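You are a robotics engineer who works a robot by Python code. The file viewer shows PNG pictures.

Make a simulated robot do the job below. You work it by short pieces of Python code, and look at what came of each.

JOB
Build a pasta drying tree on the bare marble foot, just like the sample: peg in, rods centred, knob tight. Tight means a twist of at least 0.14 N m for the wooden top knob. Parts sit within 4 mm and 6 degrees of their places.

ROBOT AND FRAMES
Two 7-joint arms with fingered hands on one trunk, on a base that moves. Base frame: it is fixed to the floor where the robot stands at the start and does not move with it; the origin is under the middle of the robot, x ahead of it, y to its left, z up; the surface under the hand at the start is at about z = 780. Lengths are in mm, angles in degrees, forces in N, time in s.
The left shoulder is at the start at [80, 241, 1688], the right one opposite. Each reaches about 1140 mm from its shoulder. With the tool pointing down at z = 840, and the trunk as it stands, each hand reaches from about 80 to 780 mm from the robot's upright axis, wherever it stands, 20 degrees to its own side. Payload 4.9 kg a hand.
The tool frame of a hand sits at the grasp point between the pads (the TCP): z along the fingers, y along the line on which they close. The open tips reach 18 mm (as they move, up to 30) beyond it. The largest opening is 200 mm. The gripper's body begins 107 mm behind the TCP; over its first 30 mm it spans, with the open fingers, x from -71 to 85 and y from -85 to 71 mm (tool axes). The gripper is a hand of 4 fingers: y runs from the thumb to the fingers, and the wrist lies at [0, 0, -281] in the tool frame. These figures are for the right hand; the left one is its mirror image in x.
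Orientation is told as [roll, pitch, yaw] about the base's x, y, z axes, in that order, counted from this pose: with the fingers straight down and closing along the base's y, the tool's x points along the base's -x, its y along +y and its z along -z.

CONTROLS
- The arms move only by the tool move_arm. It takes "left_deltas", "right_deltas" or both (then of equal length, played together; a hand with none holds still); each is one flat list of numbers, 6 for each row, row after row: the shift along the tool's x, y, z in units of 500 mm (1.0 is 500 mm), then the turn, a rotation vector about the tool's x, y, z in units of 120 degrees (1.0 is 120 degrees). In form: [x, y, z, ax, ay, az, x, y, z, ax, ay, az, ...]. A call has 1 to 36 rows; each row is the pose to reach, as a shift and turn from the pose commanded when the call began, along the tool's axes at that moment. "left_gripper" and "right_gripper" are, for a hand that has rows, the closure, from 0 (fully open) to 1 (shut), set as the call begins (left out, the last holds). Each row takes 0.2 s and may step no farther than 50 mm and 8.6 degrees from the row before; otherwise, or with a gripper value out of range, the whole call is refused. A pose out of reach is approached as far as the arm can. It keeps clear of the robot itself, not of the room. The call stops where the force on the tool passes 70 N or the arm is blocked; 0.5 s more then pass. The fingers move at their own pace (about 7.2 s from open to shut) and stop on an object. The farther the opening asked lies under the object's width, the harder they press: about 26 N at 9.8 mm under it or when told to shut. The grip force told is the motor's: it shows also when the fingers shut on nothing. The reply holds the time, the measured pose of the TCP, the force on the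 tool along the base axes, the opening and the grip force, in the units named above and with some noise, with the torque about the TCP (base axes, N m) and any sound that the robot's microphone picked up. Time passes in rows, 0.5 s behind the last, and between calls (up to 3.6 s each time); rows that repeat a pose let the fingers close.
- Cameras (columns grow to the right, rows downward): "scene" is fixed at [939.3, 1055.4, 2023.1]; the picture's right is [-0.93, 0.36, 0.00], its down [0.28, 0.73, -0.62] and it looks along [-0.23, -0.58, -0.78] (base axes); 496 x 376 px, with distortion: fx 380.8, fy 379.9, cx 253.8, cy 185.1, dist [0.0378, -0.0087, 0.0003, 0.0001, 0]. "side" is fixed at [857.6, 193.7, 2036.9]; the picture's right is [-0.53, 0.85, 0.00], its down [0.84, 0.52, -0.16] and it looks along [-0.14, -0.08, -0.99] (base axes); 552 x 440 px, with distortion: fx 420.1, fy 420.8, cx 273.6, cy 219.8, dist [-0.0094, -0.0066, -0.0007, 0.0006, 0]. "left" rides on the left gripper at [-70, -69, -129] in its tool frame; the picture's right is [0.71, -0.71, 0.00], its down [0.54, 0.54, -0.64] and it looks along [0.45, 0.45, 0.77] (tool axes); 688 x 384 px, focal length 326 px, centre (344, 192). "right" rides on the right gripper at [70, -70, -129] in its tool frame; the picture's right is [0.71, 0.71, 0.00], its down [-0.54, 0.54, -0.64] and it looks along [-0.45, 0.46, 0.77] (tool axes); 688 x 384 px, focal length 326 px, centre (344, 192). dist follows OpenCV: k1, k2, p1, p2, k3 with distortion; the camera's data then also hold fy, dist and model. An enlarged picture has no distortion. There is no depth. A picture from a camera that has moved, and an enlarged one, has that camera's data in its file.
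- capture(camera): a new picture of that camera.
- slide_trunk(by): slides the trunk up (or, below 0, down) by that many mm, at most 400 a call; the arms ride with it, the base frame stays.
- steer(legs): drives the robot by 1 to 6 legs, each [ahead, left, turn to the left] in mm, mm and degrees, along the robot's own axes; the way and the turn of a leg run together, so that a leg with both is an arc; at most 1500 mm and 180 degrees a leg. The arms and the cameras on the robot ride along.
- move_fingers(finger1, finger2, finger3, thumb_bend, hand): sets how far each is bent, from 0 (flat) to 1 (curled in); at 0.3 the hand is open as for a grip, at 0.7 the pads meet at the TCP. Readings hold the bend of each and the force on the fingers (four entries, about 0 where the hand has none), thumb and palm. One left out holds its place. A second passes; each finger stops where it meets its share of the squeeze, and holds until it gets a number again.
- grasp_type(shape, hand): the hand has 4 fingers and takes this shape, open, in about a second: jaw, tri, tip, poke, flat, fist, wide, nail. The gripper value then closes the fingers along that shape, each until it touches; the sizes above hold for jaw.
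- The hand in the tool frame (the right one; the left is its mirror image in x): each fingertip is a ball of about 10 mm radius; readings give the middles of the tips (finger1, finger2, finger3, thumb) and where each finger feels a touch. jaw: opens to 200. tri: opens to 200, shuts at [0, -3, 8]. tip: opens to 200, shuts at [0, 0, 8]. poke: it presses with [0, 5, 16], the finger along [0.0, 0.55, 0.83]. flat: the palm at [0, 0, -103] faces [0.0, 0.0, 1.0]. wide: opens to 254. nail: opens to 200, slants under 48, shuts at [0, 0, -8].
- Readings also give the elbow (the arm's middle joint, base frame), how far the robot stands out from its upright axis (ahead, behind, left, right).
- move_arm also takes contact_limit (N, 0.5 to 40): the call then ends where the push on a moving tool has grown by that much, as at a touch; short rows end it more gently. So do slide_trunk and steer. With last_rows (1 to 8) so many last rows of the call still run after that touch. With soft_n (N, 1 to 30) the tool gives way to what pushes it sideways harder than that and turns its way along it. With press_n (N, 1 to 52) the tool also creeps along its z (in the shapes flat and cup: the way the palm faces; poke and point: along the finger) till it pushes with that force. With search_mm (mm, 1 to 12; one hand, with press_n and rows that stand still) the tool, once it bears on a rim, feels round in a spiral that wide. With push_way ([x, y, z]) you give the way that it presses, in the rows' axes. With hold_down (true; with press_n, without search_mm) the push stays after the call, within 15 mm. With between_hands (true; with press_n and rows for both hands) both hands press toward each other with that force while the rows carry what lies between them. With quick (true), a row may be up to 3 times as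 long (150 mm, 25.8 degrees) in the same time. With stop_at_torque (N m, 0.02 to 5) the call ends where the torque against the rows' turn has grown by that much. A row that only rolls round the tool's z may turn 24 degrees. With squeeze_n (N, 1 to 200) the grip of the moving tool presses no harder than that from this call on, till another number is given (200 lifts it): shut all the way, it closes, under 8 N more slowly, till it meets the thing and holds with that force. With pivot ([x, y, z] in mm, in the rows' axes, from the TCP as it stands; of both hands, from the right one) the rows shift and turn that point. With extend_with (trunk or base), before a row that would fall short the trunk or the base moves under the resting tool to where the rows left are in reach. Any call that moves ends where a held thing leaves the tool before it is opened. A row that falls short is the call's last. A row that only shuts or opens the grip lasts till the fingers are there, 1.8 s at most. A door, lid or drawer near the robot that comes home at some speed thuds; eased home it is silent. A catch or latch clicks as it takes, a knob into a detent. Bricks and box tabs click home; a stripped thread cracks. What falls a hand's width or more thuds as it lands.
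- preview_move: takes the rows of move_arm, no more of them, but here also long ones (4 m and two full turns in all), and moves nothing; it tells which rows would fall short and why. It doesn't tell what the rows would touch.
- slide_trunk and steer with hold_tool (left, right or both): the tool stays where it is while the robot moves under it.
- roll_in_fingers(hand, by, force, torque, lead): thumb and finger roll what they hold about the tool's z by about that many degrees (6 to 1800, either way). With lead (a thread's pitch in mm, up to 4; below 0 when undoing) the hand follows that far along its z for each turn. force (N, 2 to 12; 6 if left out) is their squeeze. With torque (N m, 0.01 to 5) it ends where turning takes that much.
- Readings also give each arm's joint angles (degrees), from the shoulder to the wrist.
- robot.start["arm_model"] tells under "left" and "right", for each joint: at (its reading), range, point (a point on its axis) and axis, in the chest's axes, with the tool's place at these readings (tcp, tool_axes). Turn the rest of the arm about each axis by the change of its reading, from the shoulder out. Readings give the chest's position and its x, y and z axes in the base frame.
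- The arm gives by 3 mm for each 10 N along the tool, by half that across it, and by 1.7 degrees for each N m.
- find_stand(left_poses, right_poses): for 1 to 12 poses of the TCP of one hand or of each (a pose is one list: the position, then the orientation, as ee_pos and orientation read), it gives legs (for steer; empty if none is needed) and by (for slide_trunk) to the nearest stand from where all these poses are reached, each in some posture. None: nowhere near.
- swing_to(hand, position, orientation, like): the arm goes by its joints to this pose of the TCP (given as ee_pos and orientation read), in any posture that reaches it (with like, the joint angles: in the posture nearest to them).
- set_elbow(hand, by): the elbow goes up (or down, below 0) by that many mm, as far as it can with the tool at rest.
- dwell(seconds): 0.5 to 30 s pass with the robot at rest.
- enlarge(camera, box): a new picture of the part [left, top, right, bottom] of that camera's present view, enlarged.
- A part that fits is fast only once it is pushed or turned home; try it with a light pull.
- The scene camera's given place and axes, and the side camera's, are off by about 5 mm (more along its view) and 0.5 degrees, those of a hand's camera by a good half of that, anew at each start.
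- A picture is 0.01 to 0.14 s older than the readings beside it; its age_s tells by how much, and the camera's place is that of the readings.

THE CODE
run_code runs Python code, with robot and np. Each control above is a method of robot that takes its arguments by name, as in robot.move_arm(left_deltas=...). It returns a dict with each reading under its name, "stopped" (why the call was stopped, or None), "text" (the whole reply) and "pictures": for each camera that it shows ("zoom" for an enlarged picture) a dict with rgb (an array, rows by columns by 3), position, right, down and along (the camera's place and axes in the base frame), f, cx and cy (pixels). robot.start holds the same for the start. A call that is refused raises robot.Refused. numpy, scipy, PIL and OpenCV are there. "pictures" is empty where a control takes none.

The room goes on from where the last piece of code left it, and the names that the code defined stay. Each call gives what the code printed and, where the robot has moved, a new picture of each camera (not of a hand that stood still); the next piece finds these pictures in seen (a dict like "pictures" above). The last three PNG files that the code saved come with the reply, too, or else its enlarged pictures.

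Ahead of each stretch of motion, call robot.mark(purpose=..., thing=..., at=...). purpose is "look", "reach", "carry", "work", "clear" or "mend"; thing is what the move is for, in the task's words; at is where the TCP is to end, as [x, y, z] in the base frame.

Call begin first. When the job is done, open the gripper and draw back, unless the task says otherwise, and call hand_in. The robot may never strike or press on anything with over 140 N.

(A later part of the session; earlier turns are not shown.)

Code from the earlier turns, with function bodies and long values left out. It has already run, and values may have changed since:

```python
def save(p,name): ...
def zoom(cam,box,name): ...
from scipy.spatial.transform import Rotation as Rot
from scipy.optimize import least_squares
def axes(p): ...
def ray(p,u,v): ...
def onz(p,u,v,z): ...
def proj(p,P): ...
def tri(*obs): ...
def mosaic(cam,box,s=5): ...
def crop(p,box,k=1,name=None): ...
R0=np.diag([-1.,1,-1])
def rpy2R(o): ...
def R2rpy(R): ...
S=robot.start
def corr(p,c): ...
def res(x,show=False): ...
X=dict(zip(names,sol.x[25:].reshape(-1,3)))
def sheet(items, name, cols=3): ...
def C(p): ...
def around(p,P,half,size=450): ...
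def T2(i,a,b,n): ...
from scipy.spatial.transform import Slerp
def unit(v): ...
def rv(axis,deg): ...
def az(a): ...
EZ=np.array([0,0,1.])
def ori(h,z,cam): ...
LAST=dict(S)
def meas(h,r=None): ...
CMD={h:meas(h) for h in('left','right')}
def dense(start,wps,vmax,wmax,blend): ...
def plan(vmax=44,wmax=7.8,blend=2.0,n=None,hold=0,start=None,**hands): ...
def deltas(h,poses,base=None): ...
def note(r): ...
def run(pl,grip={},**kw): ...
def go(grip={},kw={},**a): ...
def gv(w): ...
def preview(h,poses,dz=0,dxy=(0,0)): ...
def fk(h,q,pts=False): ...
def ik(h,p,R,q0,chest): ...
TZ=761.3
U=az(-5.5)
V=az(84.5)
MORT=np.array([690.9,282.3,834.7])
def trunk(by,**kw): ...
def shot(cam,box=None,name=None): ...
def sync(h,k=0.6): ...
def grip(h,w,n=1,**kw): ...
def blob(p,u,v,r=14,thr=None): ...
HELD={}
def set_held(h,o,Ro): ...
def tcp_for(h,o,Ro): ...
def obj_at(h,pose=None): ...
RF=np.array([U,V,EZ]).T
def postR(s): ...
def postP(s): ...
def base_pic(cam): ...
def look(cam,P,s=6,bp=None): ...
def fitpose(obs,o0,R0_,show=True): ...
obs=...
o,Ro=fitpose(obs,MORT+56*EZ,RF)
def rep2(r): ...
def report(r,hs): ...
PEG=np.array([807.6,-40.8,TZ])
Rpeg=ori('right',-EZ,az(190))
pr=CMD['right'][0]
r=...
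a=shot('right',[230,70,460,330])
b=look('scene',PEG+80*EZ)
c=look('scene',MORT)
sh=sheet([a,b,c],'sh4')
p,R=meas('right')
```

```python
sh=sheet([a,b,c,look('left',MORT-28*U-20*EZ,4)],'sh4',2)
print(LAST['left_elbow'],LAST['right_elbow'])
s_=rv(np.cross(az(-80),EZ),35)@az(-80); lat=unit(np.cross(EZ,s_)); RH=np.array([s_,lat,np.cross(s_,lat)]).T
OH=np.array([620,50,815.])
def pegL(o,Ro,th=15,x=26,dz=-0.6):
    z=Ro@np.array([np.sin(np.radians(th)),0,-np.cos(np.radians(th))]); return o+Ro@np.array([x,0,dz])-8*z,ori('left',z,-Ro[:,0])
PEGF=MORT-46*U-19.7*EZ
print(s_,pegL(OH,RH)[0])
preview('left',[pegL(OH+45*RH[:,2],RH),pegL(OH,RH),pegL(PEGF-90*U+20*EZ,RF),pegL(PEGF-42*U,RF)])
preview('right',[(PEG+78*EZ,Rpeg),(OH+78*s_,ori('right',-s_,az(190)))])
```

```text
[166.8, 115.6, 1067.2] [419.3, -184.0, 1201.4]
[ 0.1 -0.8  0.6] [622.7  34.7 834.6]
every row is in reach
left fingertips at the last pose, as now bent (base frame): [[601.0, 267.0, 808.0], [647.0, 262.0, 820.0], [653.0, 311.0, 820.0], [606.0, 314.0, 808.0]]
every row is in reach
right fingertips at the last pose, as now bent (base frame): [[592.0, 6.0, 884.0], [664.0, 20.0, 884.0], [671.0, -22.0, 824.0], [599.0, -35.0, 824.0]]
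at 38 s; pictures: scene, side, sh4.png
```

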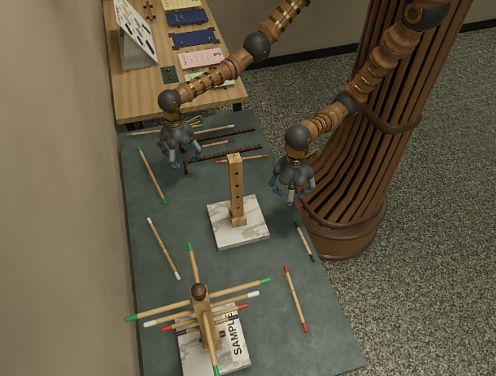

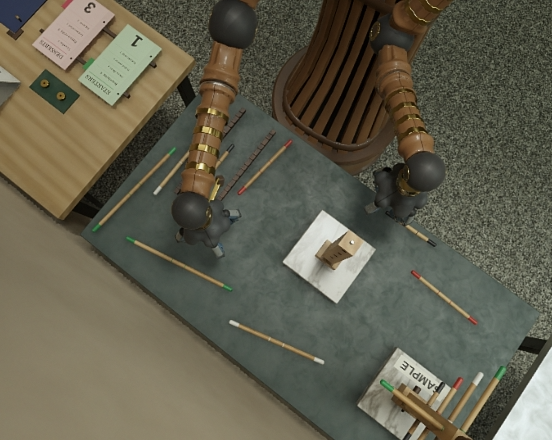

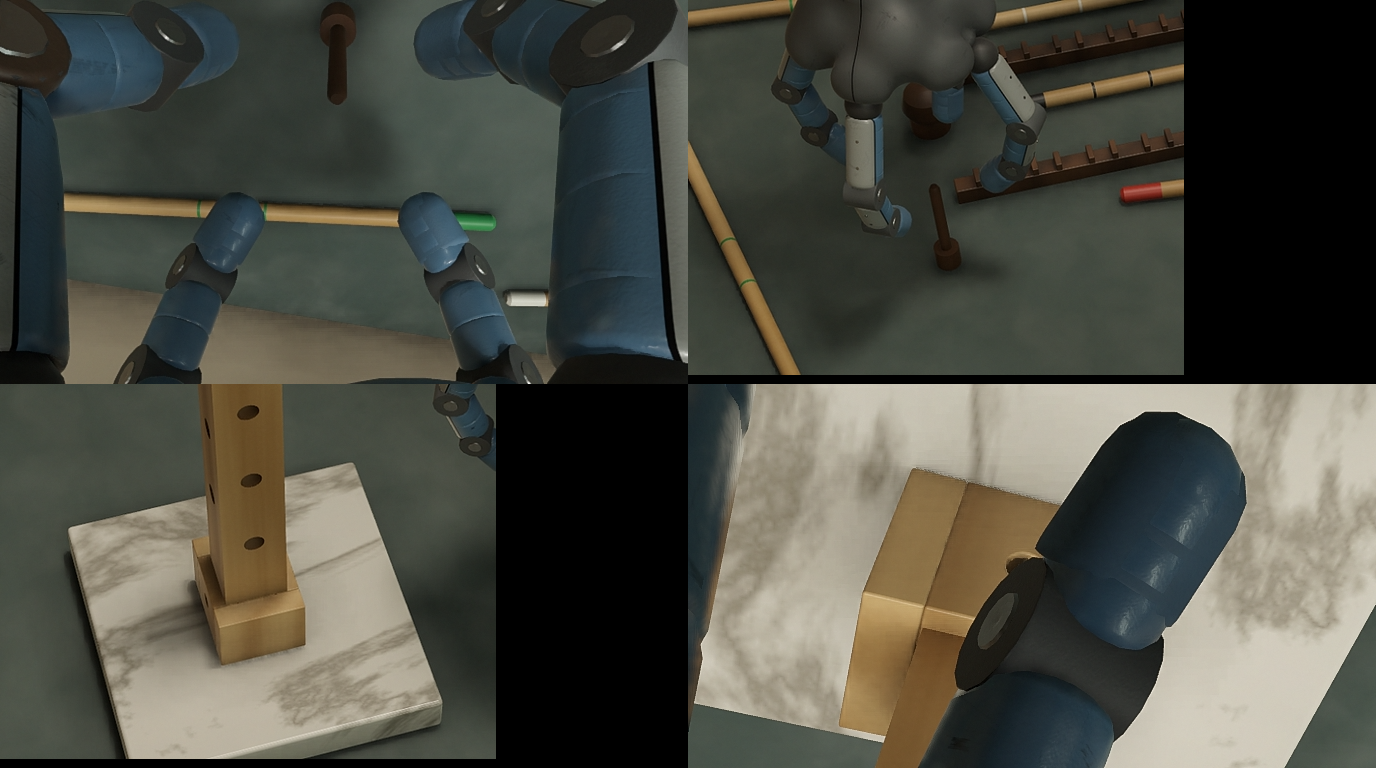

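```python
sync('right',0.9); sync('left',0.7)
r=go(right=[(PEG+77*EZ,Rpeg,6)],grip={'right':gv(26)})
r=grip('right',0,3,squeeze_n=6)
a=shot('right',[260,120,420,230],'a')
```

```text
t 40.3 stopped:  {}
  right [805.8 -39.2 836.9] err [-1.8  1.6 -1.4] [0.1 0.1 0.1] F [0.5, 0.1, 0.1] T [0.01, 0.01, -0.02] w 24.2 gf 0.0 ff [0.0, 0.1, 0.0, 0.1, 0.1, 0.0] q [-8, 45, -19, 41, 13, -84, -34]
t 42.1 stopped:  {'right_mean force': [0.31, -0.18, 0.2], 'right_touch': [[4.1, 1.0, 8.5], [-0.1, 5.3, 9.2], [-3.8, 1.3, 8.8], [-0.4, -3.2, 9.3]]}
  right [805.8 -39.2 836.9] err [-1.8  1.6 -1.4] [0.1 0.1 0.1] F [0.2, -0.3, -0.1] T [-0.01, -0.01, -0.01] w 0.0 gf 4.3 ff [4.9, 5.9, 3.8, 0.1, 6.0, 0.0] q [-8, 45, -19, 41, 13, -84, -34]
  tips [[12.2, -0.5, 8.8], [-1.1, 12.9, 9.0], [-10.5, -0.1, 8.7], [0.8, -9.9, 8.7]] [0.69, 0.68, 0.69, 0.7]
at 42 s; pictures: scene, right, side, a.png
```

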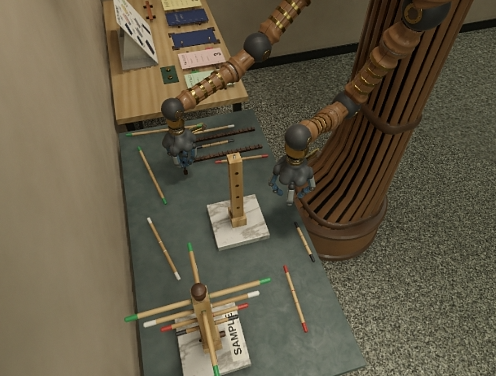

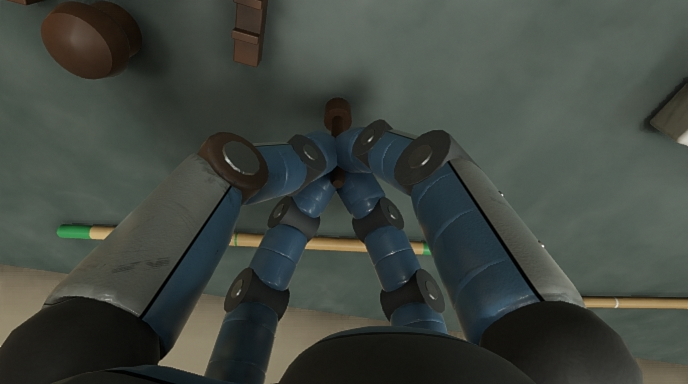

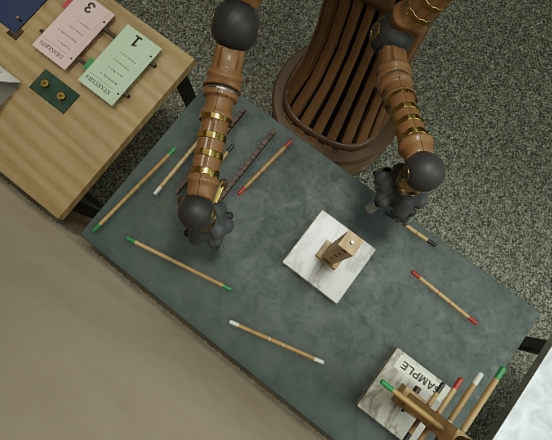

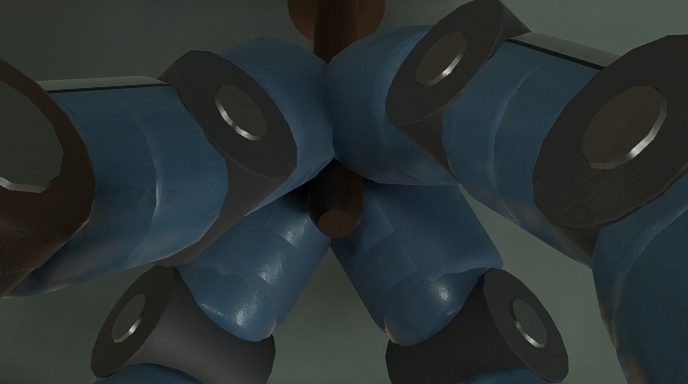

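```python
sync('right',0.5)
HELD['right']=(np.array([0,1.1,76.5]),ori('right',-s_,az(190)).T@RH)
ph,Rh=tcp_for('right',OH,RH)
pL,RL=pegL(OH,RH)
robot.mark(purpose='carry',thing='peg',at=ph.tolist())
r=go(right=[(CMD['right'][0]+45*EZ,None,15),(ph,Rh)],left=[([520,190,915],rv(EZ,-160)@R0),(pL-36*RL[:,2],RL)],grip={'left':gv(52)})
a=shot('right',[200,20,480,200]); b=shot('left',[200,40,480,220]); c=look('scene',OH+35*s_); d=look('side',OH+35*s_)
sh=sheet([a,b,c,d],'sh5',2)
for q in sh: print(q['cam'],'head end',proj(C(q),OH),'neck',proj(C(q),OH+17.5*s_))
for h,qs in(('left',sh[0:4]),):
    p,R=meas(h)
    for q in qs: print(q['cam'],'tips',[proj(C(q),p+R@np.array(t)).round().tolist() for t in r[h+'_fingertips']])
```

```text
t 46.5 stopped:  {'right_touch': [[3.7, 0.7, 9.2], [-0.1, 4.7, 8.9], [-4.6, 1.5, 8.3], [-0.2, -2.4, 8.2]]}
  right [631.1 -13.4 857.3] err [ 0.9 -1.1 -0.9] [-0.4 -0.1  0.1] F [-0.4, -0.6, 0.7] T [0.02, -0.01, 0.01] w 0.0 gf 6.2 ff [7.0, 7.5, 5.7, 0.0, 7.1, 0.1] q [1, 18, -1, 71, 54, -97, -52]
  left [616.8  62.1 858.3] err [-1.1  0.2  0.6] [-0.   0.1 -0. ] F [0.0, 0.4, 0.7] T [0.02, -0.02, -0.05] w 53.2 gf 0.0 ff [0.0, 0.0, 0.0, 0.1, 0.0, 0.0] q [-61, 18, 82, 90, 32, -100, -141]
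right head end [352.6 183.5] neck [352.  209.6]
left head end [1045.4  132.9] neck [1045.1  185. ]
scene head end [267.  674.1] neck [256.4 651.8]
side head end [1020.9  693.2] neck [994. 678.]
right tips [[447.0, 95.0], [516.0, 160.0], [492.0, 326.0], [433.0, 238.0]]
left tips [[929.0, 192.0], [948.0, 358.0], [1139.0, 364.0], [1158.0, 188.0]]
scene tips [[313.0, 662.0], [289.0, 598.0], [225.0, 623.0], [252.0, 692.0]]
side tips [[1082.0, 654.0], [1024.0, 612.0], [982.0, 705.0], [1046.0, 747.0]]
at 47 s; pictures: scene, right, left, side, sh5.png
```

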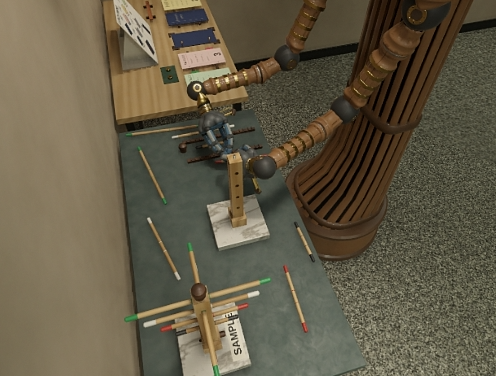

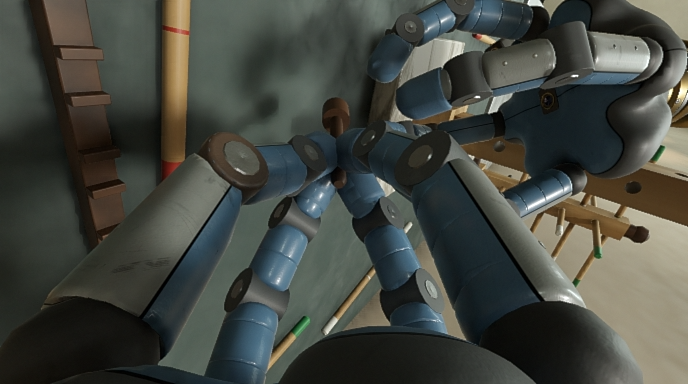

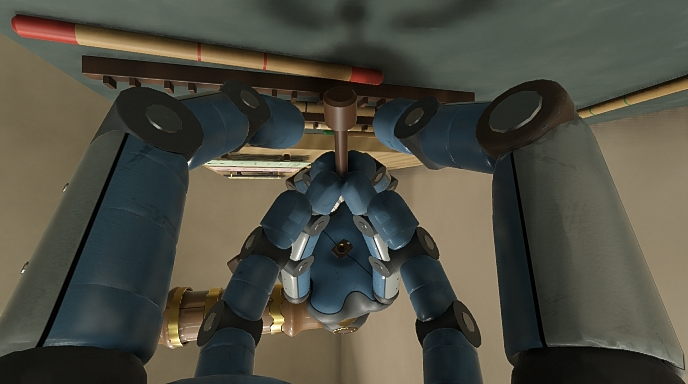

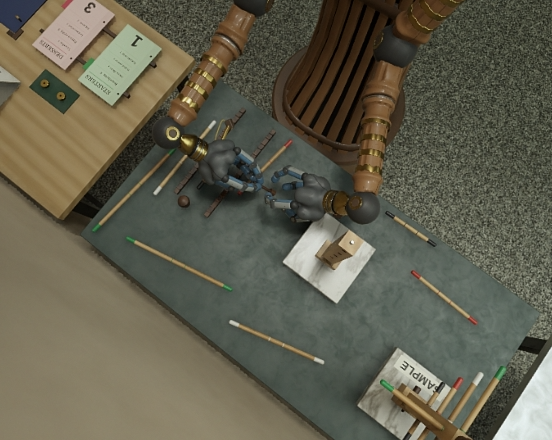

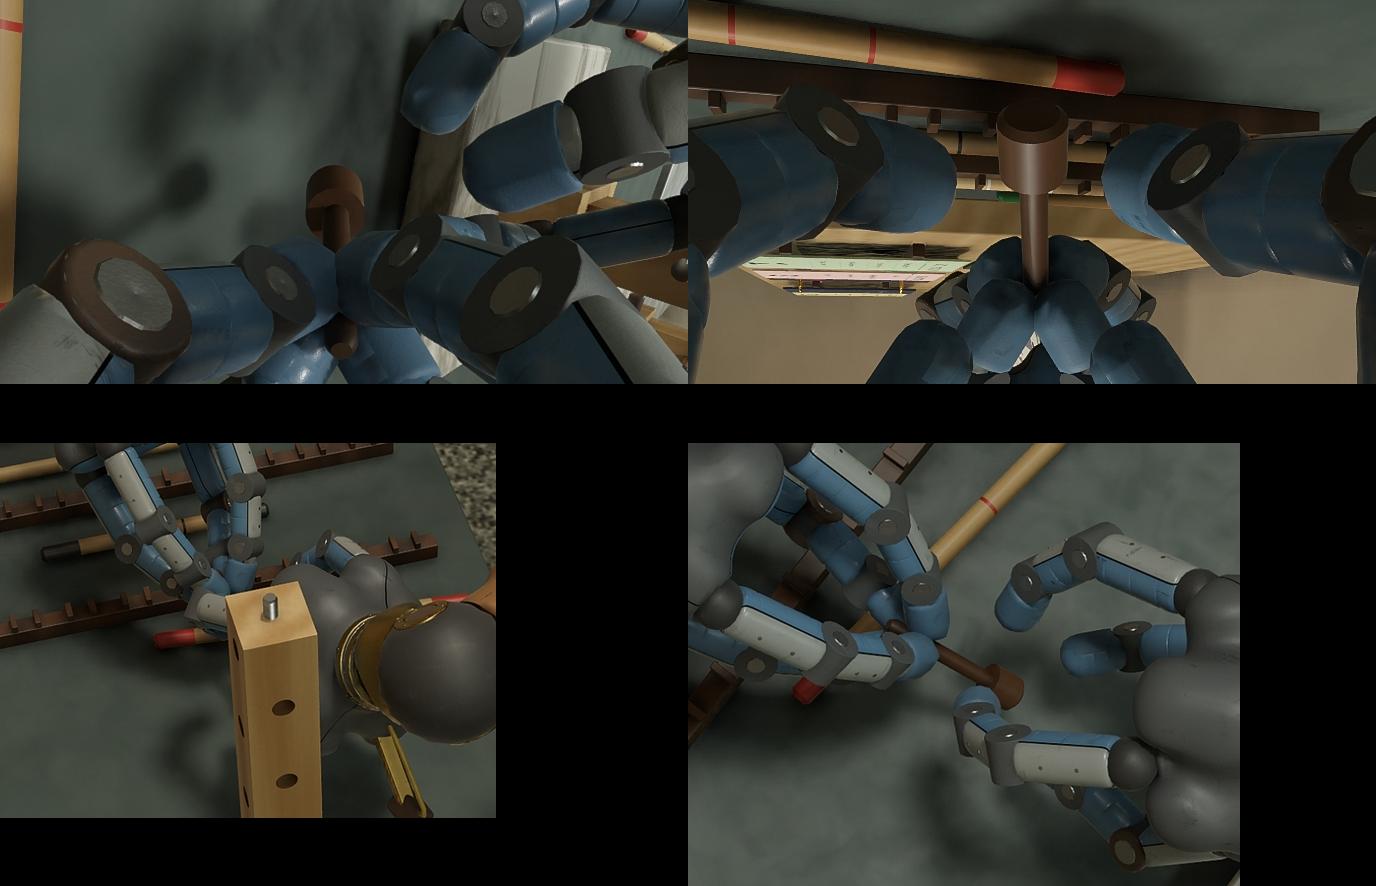

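```python
RH2=rv(np.cross(s_,EZ),2.5)@RH; OH2=OH-1.8*RH[:,2]
pL,RL=pegL(OH2,RH2,dz=-0.8)
robot.mark(purpose='reach',thing='peg',at=pL.tolist())
r=go(left=[(pL,RL,12)],grip={'left':gv(42)})
r=grip('left',0,4,squeeze_n=4); print(r.get('right_touch'),r['right_finger forces'])
a=shot('right',[240,50,440,190]); b=shot('left',[240,90,440,230]); d=look('side',OH+35*s_)
sh=sheet([a,b,d],'sh5',2)
```

```text
t 48.6 stopped:  {}
  left [621.9  35.9 833.2] err [-0.8  1.5 -0.4] [ 0.2 -0.1 -0.2] F [0.6, -0.3, 1.4] T [0.02, 0.05, 0.01] w 40.7 gf 0.0 ff [0.0, 0.0, 0.0, 0.0, 0.0, 0.1] q [-61, 19, 82, 84, 33, -96, -144]
t 50.8 stopped:  {'left_mean force': [0.37, -0.38, 0.35], 'left_touch': [[-16.0, -3.2, 4.1], [4.5, 9.2, 9.1], [11.4, 5.1, 9.5], [-3.6, -16.5, 5.4]]}
  left [621.9  35.4 833.2] err [-0.8  1.  -0.4] [ 0.2 -0.1 -0.2] F [-0.2, -0.6, 0.7] T [-0.02, -0.03, 0.0] w 22.7 gf 3.3 ff [1.8, 2.7, 2.0, 0.0, 2.5, 0.0] q [-61, 19, 82, 84, 33, -96, -144]
  tips [[-23.0, 1.1, 7.3], [0.0, 15.6, 7.2], [17.3, -0.5, 7.7], [0.6, -22.0, 7.4]] [0.65, 0.68, 0.68, 0.65]
[[4.5, 1.2, 8.8], [-0.1, 5.1, 8.9], [-4.0, 0.8, 9.0], [-0.3, -2.7, 9.3]] [6.8, 7.6, 4.1, 0.0, 6.9, 0.1]
at 51 s; pictures: scene, left, side, sh5.png
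```

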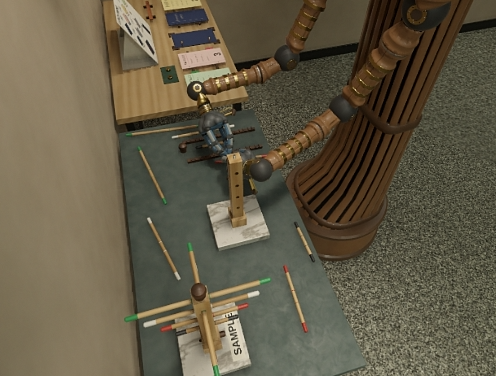

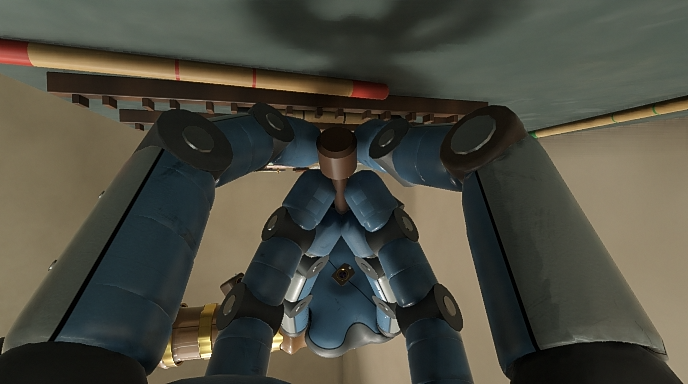

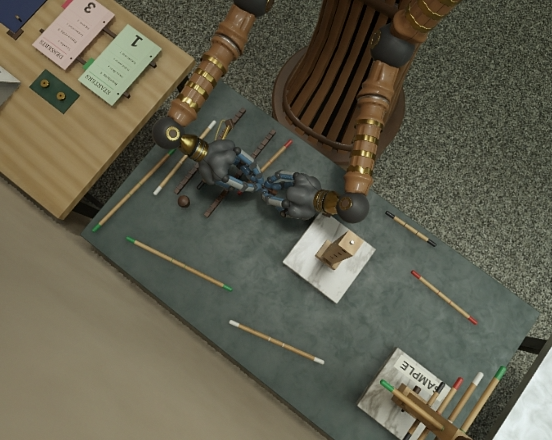

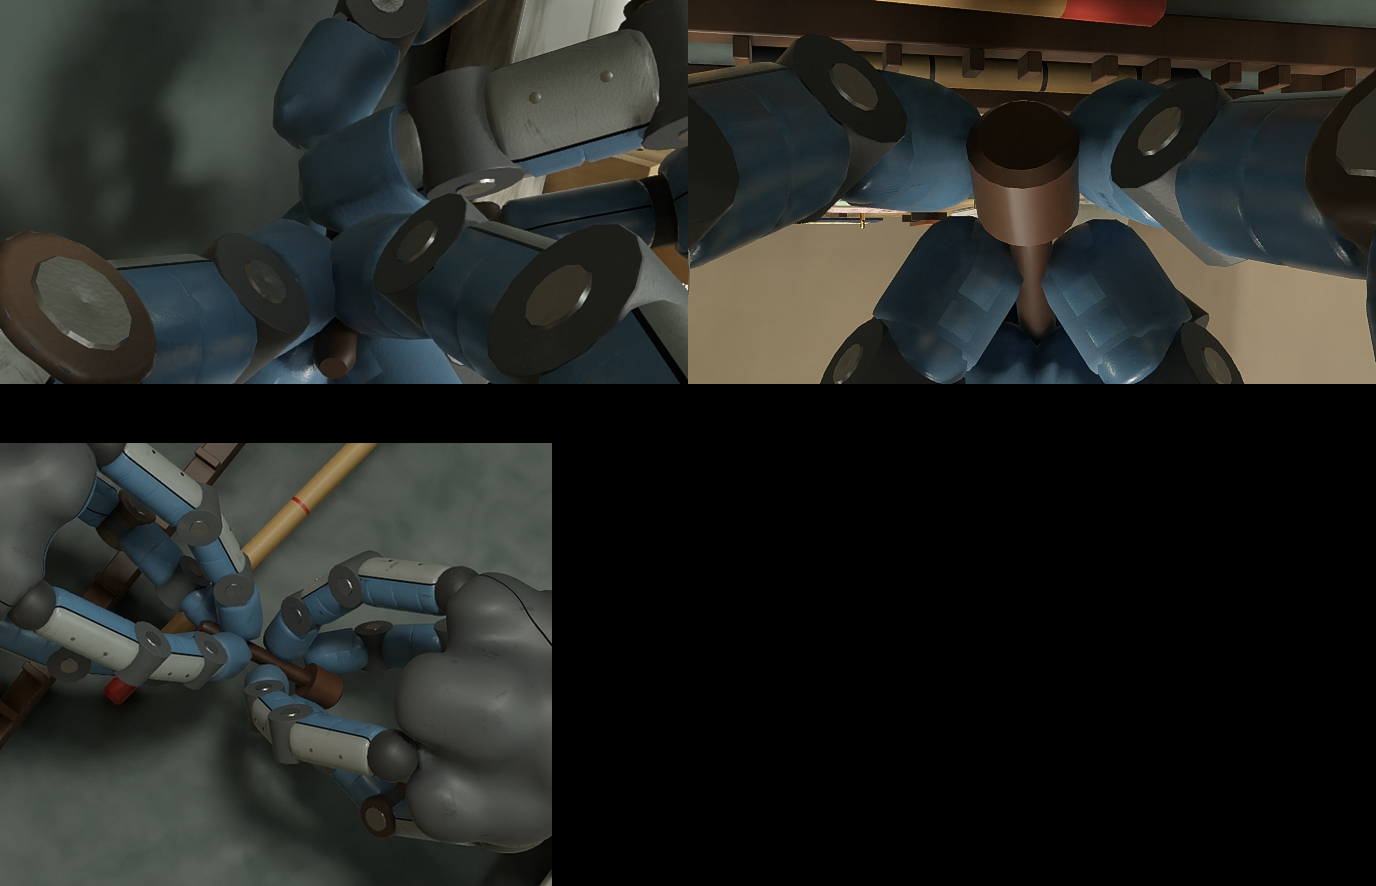

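```python
ROD={}
for n in ['G1','W1','K1','R1','G2','W2','K2','R2']:
    a,b=X[n+'a'],X[n+'b']; c=(a+b)/2; c[2]=TZ+6; d=a-b; d[2]=0; ROD[n]=[c,unit(d),dict(G=180,W=150,R=120,K=90)[n[0]]]
def rodgrip(h,n,off,sgn=1,up=0):
    c,d,L=ROD[n]; d=sgn*d; return c-off*d+(11+up)*EZ,ori(h,-EZ,-d)
set_held('left',OH2,RH2)
robot.mark(purpose='clear',thing='peg',at=(CMD['right'][0]+35*s_).tolist())
r=grip('right',22); print(r['left_finger forces'],r.get('left_touch'))
if min(np.array(r['left_finger forces'])[[0,1,2,4]])>0.8:
    pk,Rk=rodgrip('right','K1',70,up=50)
    pi,Ri=tcp_for('left',PEGF-72*U,RF)
    robot.mark(purpose='carry',thing='peg',at=pi.tolist())
    r=go(right=[(CMD['right'][0]+35*s_,None,15),(pk,Rk)],left=[(CMD['left'][0]-6*s_+6*EZ,None,3),([575,190,850],Slerp([0,1],Rot.from_matrix([CMD['left'][1],Ri]))(0.7).as_matrix(),30),(pi-10*U+3*EZ,Ri,25),(pi,Ri,8)],grip={'right':gv(36)})
    a=shot('left',[250,110,430,290],'a'); b=look('scene',PEGF-20*U); d=look('side',PEGF-20*U); c=look('left',PEGF+17.5*U,6)
    sh=sheet([a,c,b,d],'sh5',2)
    for q in sh: print(q['cam'],'head end',proj(C(q),PEGF-72*U),'tip',proj(C(q),PEGF+8*U),'hole',proj(C(q),PEGF+17.5*U),q['f'])
```

```text
t 52.3 stopped:  {'right_mean force': [-0.12, 0.46, 0.01]}
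  right [631.  -13.4 857.3] err [ 0.8 -1.1 -0.9] [-0.5 -0.1  0. ] F [-0.4, -0.3, -0.5] T [-0.02, 0.01, -0.02] w 22.1 gf 0.1 ff [0.0, 0.0, 0.0, 0.0, 0.1, 0.0] q [1, 18, -1, 71, 54, -97, -52]
  tips [[21.2, 0.3, 7.9], [0.0, 21.1, 8.3], [-20.2, 0.7, 7.7], [0.7, -21.1, 9.1]] [0.65, 0.65, 0.66, 0.65]
[2.0, 2.7, 2.8, 0.0, 2.3, 0.1] [[-16.9, -4.6, 4.9], [3.7, 10.1, 9.2], [10.9, 4.9, 9.4], [-3.8, -16.3, 5.3]]
t 56.0 stopped:  {'left_touch': [[-16.0, -4.5, 3.3], [5.4, 10.5, 9.3], [10.8, 5.0, 9.9], [-4.1, -14.9, 3.8]]}
  right [ 567.8 -153.7  826. ] err [-0.2 -1.2 -2.3] [-0.1  0.1  0.1] F [-0.7, 0.2, -0.5] T [0.02, 0.0, -0.01] w 36.2 gf 0.1 ff [0.0, 0.0, 0.0, 0.0, 0.0, 0.0] q [0, 5, -11, 99, 1, -104, -28]
  left [595.4 291.8 822.4] err [-1.9  0.5  0.5] [ 0.1  0.3 -0.2] F [-0.6, -0.1, -1.2] T [0.0, -0.01, 0.05] w 23.8 gf 3.3 ff [1.8, 3.4, 3.1, 0.0, 2.1, 0.0] q [-75, 23, 103, 104, -14, -86, -83]
left head end [347.8  61.2] tip [350.1 247.5] hole [350.3 262.2] 696.5
left head end [1024.8 -373.8] tip [1031.3  150.1] hole [1031.9  191.6] 1959.0
scene head end [325.7 613.1] tip [207.3 641.4] hole [193.1 644.8] 2264.0
side head end [1024.4  580.6] tip [928.4 709.5] hole [916.9 724.9] 2516.6
at 56 s; pictures: scene, right, left, side, a.png, sh5.png
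```

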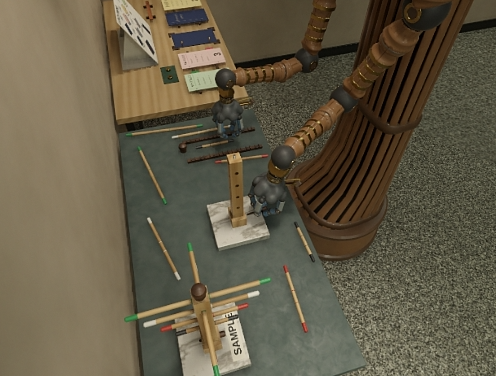

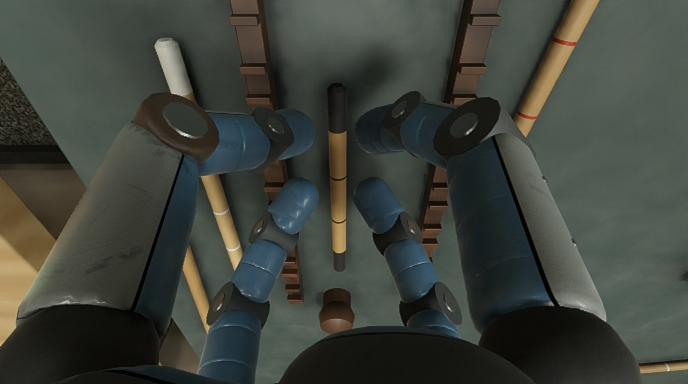

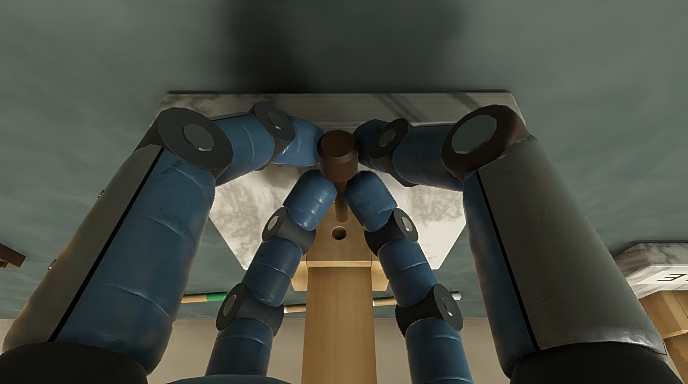

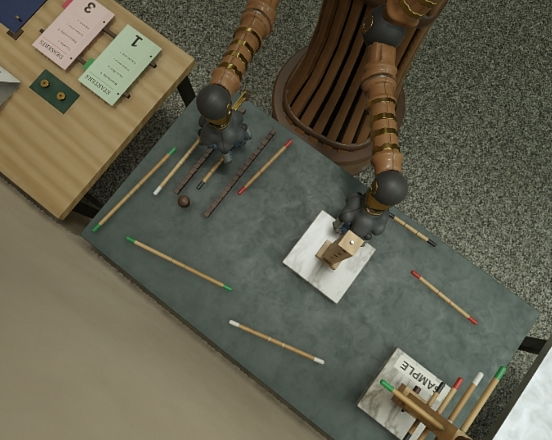

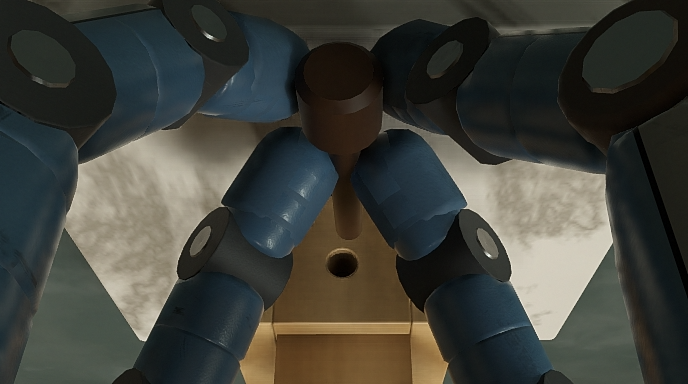

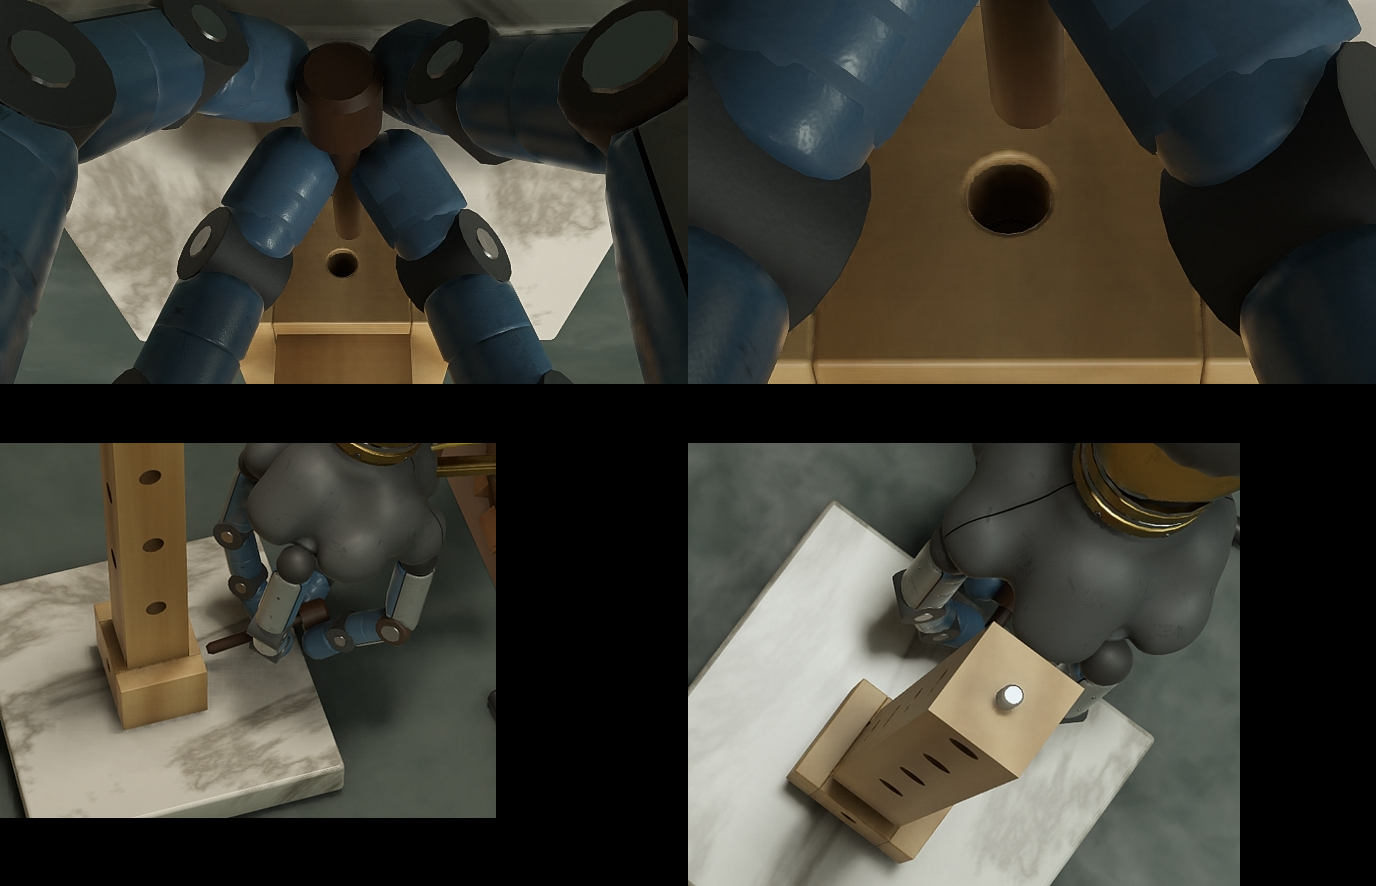

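```python
def fixcam(obs,st=1.5,sr=0.2,show=True):
    # obs: (picture, world point, pixel), all from one camera at one time
    def f(x): return np.r_[np.concatenate([(proj(corr(C(p),x),P)-uv)/max(1,p['f']/1000) for p,P,uv in obs]),x[:3]/st,x[3:]/sr]
    s1=least_squares(f,np.zeros(6))
    if show: print('cam fix',np.round(s1.x,2).tolist(),s1.fun[:-6])
    return lambda p: corr(C(p),s1.x)
def FP(u,v,z): return MORT+RF@np.array([u,v,z],float)
def toF(P): return RF.T@(np.array(P)-MORT)
full=dict(seen['left']); full['cam']='left'
fx=fixcam([(sh[1],FP(-28.4,0,-19.7),(1010,195)),(sh[1],FP(-28.4,20.3,-0.5),(1203,361)),(sh[1],FP(-28.4,-20.3,-0.5),(815,361)),(full,FP(-98,-98,-44.7),(160,109)),(full,FP(-98,98,-44.7),(519,109))])
tip=tri((fx(sh[1]),1027,106),(C(sh[2]),207,651)); he=tri((fx(sh[0]),337,70),(C(sh[2]),326,609))
print(toF(tip[0]),tip[1],toF(he[0]),he[1],np.linalg.norm(tip[0]-he[0]))
```

```text
cam fix [2.0, 6.23, 7.79, 1.3, 0.03, -0.28] [ 0.5 -3.4  2.5 -4.2 -1.9 -4.  -9.  15.7  6.6 15.5]
[-36.6   2.4 -25.6] [0.8 0.8] [-117.2    0.6  -12.8] [0.9 0.9] 81.61280631557
at 56 s; pictures: none, as the robot has not moved
```

```python
fx=fixcam([(sh[1],FP(-28.4,0,-19.7),(1010,195)),(sh[1],FP(-28.4,20.3,-0.5),(1203,361)),(sh[1],FP(-28.4,-20.3,-0.5),(815,361))])
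print(proj(fx(full),FP(-98,-98,-44.7)),proj(fx(full),FP(-98,-98,-73)),proj(fx(full),FP(-98,98,-73)))
tip=tri((fx(sh[1]),1027,106),(C(sh[2]),207,651)); he=tri((fx(sh[0]),337,70),(C(sh[2]),326,609))
print(toF(tip[0]),tip[1],toF(he[0]),he[1],np.linalg.norm(tip[0]-he[0]))
o,d=ray(fx(sh[1]),1027,106)
for t in (200,205,210,215): print(toF(o+t*d),proj(C(sh[2]),o+t*d))
o,d=ray(fx(sh[0]),337,70)
for t in (144,148,152,156): print(toF(o+t*d),proj(C(sh[2]),o+t*d))
print([proj(C(sh[2]),FP(*q)) for q in [(-28.4,34.4,0),(-28.4,34.4,-45),(28.4,34.4,-45)]])
crop(sh[2],[90,570,370,740],4,'b')
```

```text
cam fix [1.94, -0.22, 2.68, 0.01, 0.12, -0.09] [-0.   1.3 -0.6 -1.1  0.8 -0.2]
[155.  131.8] [170.9  97.5] [505.2  96.3]
[-36.9   2.2 -26.6] [0.3 0.3] [-118.4   -0.3  -16.2] [0.4 0.4] 82.21114519650807
[-50.    2.  -18.7] [226.1 638.7]
[-45.7   2.  -21.2] [219.7 642.5]
[-41.4   2.  -23.8] [213.3 646.2]
[-37.1   1.9 -26.3] [206.9 649.9]
[-118.3    0.   -16.7] [326.3 610.3]
[-115.4   -0.1  -19.4] [321.9 613.6]
[-112.5   -0.2  -22.2] [317.5 617. ]
[-109.6   -0.2  -25. ] [313.1 620.3]
[array([207.1, 670.9]), array([207.8, 709.6]), array([122.2, 730.6])]
at 56 s; pictures: b.png
```

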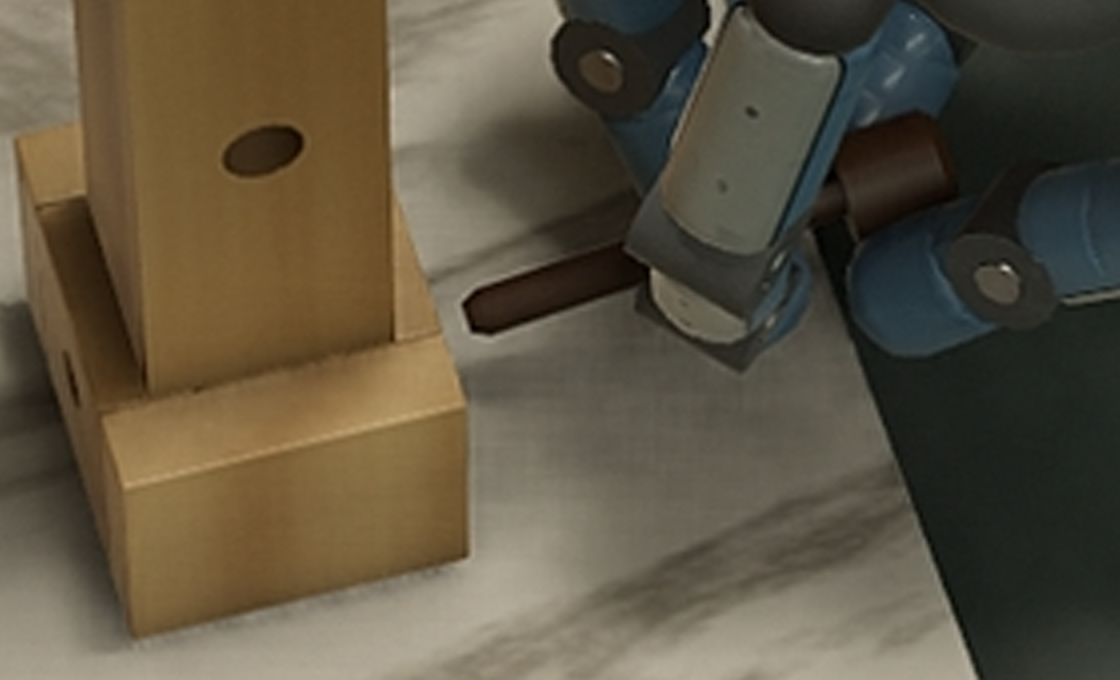

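```python
def frame(d): d=unit(d); l=unit(np.cross(EZ,d)); return np.array([d,l,np.cross(d,l)]).T
tp=FP(-37.2,1.7,-26.1); hp=FP(-118.6,-0.4,-16); Rp=frame(tp-hp)
sync('left',0.5)
set_held('left',tp,Rp)     # object origin is now the tip
HOLE=FP(-28.4,0,-19.7)
r=go(left=[tcp_for('left',HOLE-3*U,RF)+(4,)],wmax=4,blend=1)
c=look('left',HOLE,6); b=look('scene',PEGF-20*U)
sh=sheet([c,crop(b,[130,130,350,258],3)],'sh5',2)
for q in sh: print(q['cam'],'head end',proj(C(q),HOLE-85*U),'tip',proj(C(q),HOLE-3*U),'hole',proj(C(q),HOLE),q['f'])
```

```text
t 57.1 stopped:  {'left_touch': [[-15.5, -5.1, 4.5], [4.7, 10.9, 8.7], [10.7, 4.9, 9.6], [-3.5, -15.3, 4.1]]}
  left [600.5 291.2 822.1] err [-0.3  0.3  0.8] [-0.2  0.1  0. ] F [-0.8, 0.2, -0.2] T [0.01, -0.01, -0.02] w 23.8 gf 2.8 ff [1.8, 3.3, 3.0, 0.0, 2.2, 0.0] q [-81, 24, 112, 107, -8, -80, -87]
left head end [ 309.  -260.7] tip [342.8 181.5] hole [343.6 192.2] 1959.0
scene head end [1254.9  125. ] tip [890.4 212.3] hole [876.9 215.5] 6792.0
at 57 s; pictures: scene, left, side, sh5.png
```

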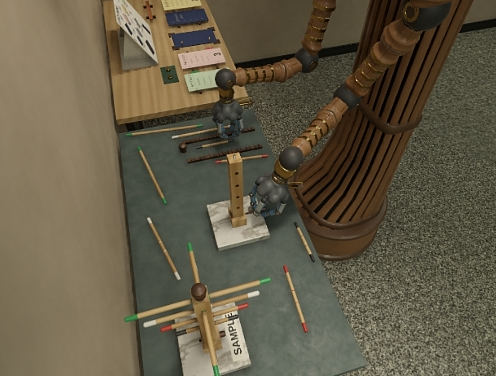

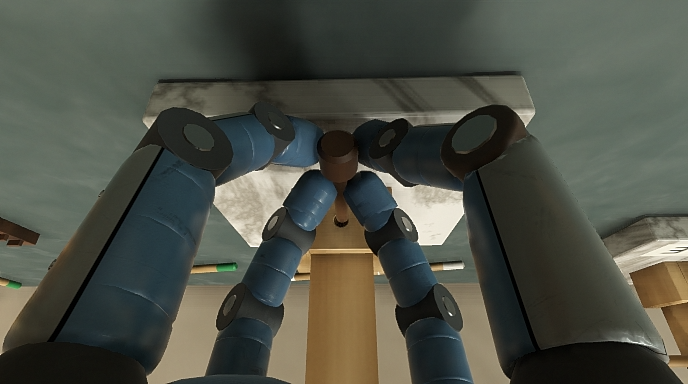

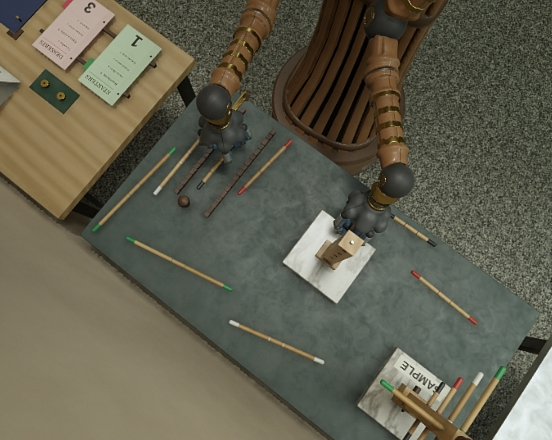

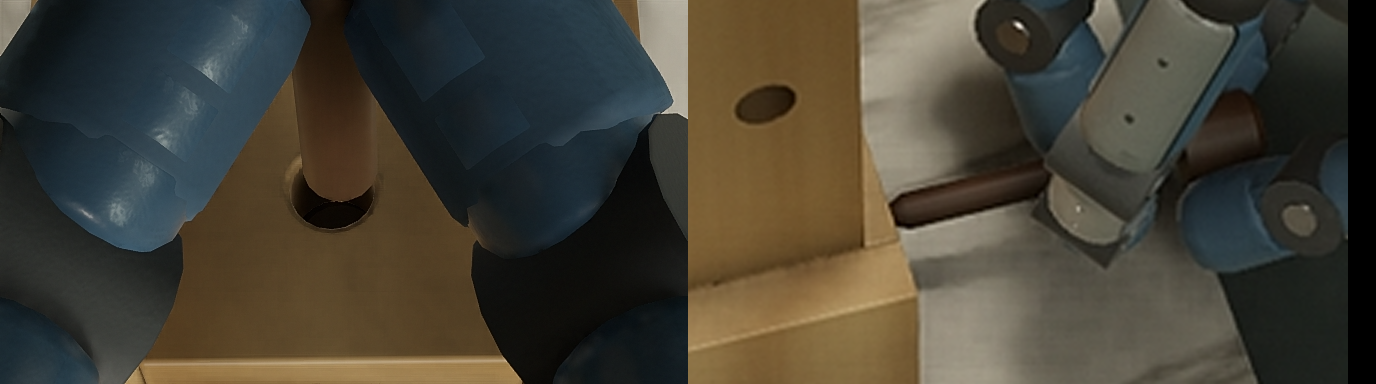

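```python
robot.mark(purpose='work',thing='peg',at=tcp_for('left',HOLE+27*U,RF)[0].tolist())
r=go(left=[tcp_for('left',HOLE+3*U-0.8*V,RF)+(2,),tcp_for('left',HOLE+27*U-0.8*V,RF)+(4,)],blend=1,kw=dict(contact_limit=4))
b=look('scene',PEGF-20*U); crop(b,[100,110,350,270],3,'b')
```

```text
t 59.8 stopped:  {'left_touch': [[-16.1, -5.3, 3.9], [5.3, 8.7, 8.9], [10.7, 3.5, 9.6], [-3.5, -13.9, 4.2]]}
  left [631.  288.  821.3] err [ 0.4  0.8 -0. ] [-0.2  0.1  0. ] F [-1.3, -0.3, 0.8] T [0.0, -0.04, 0.0] w 23.2 gf 3.0 ff [1.6, 3.2, 4.1, 0.0, 2.0, 0.0] q [-74, 22, 102, 102, -8, -80, -84]
at 60 s; pictures: scene, left, side, b.png
```

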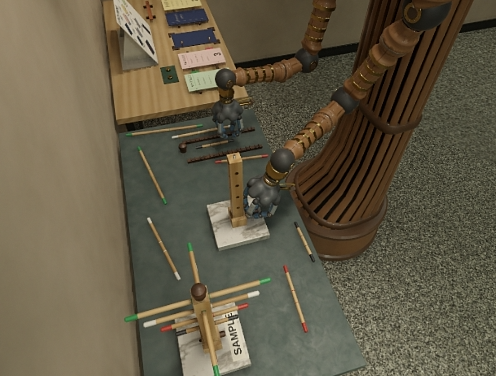

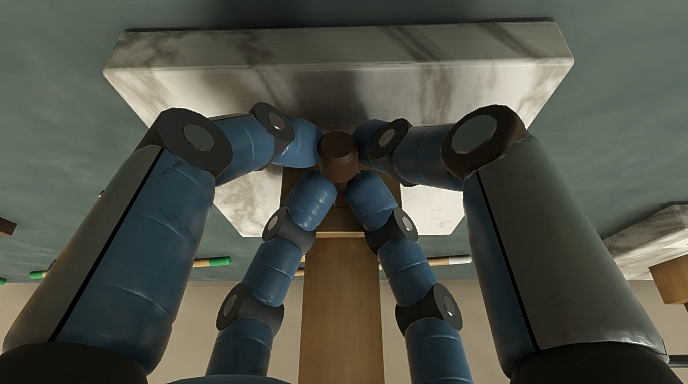

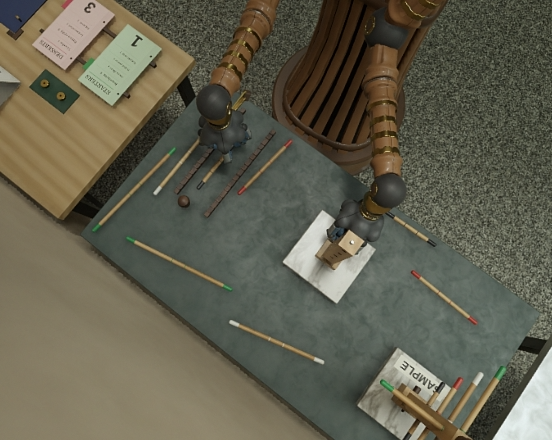

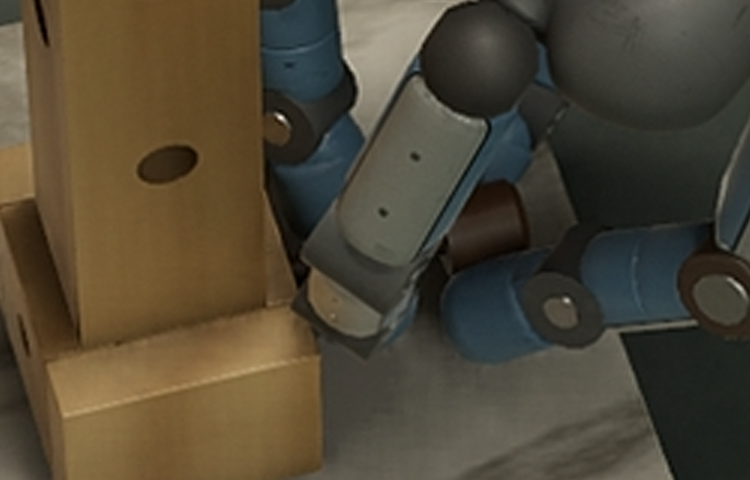

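```python
p0,Rl=CMD['left']
robot.mark(purpose='work',thing='peg',at=(p0-2*U-2*EZ).tolist())
r=run({'left':[(p0-d*U-2*EZ*d/50,Rl) for d in (0,0,0.5,2,4,6,8,11,17,27,38,46,50)]},{'left':gv(38)})
b=look('scene',PEGF-20*U); crop(b,[100,110,350,270],2,'b')
r=grip('left',0,2)
c=shot('left',[250,110,430,290]); b2=look('scene',PEGF-20*U)
sh=sheet([c,crop(b2,[130,110,400,270],2.4)],'sh5',2)
```

```text
t 63.7 stopped:  {}
  left [581.2 293.  818.9] err [ 0.3  1.  -0.4] [-0.2  0.1  0. ] F [0.1, 0.2, -0.1] T [-0.01, -0.01, 0.06] w 38.6 gf 0.0 ff [0.1, 0.0, 0.0, 0.0, 0.0, 0.0] q [-85, 25, 117, 109, -7, -80, -89]
t 65.8 stopped:  {'left_mean force': [0.06, 0.09, 0.08]}
  left [581.1 293.1 819.2] err [ 0.2  1.1 -0.1] [-0.2  0.1  0. ] F [-0.8, 0.1, -0.5] T [0.01, 0.0, -0.01] w 0.0 gf 2.9 ff [0.1, 0.0, 0.0, 0.1, 0.0, 0.0] q [-85, 25, 117, 109, -7, -80, -89]
  tips [[-12.7, 0.4, 11.1], [-0.4, 10.7, 10.0], [10.9, 0.7, 10.6], [0.7, -10.3, 9.8]] [0.68, 0.68, 0.68, 0.7]
at 66 s; pictures: scene, left, side, b.png, sh5.png
```

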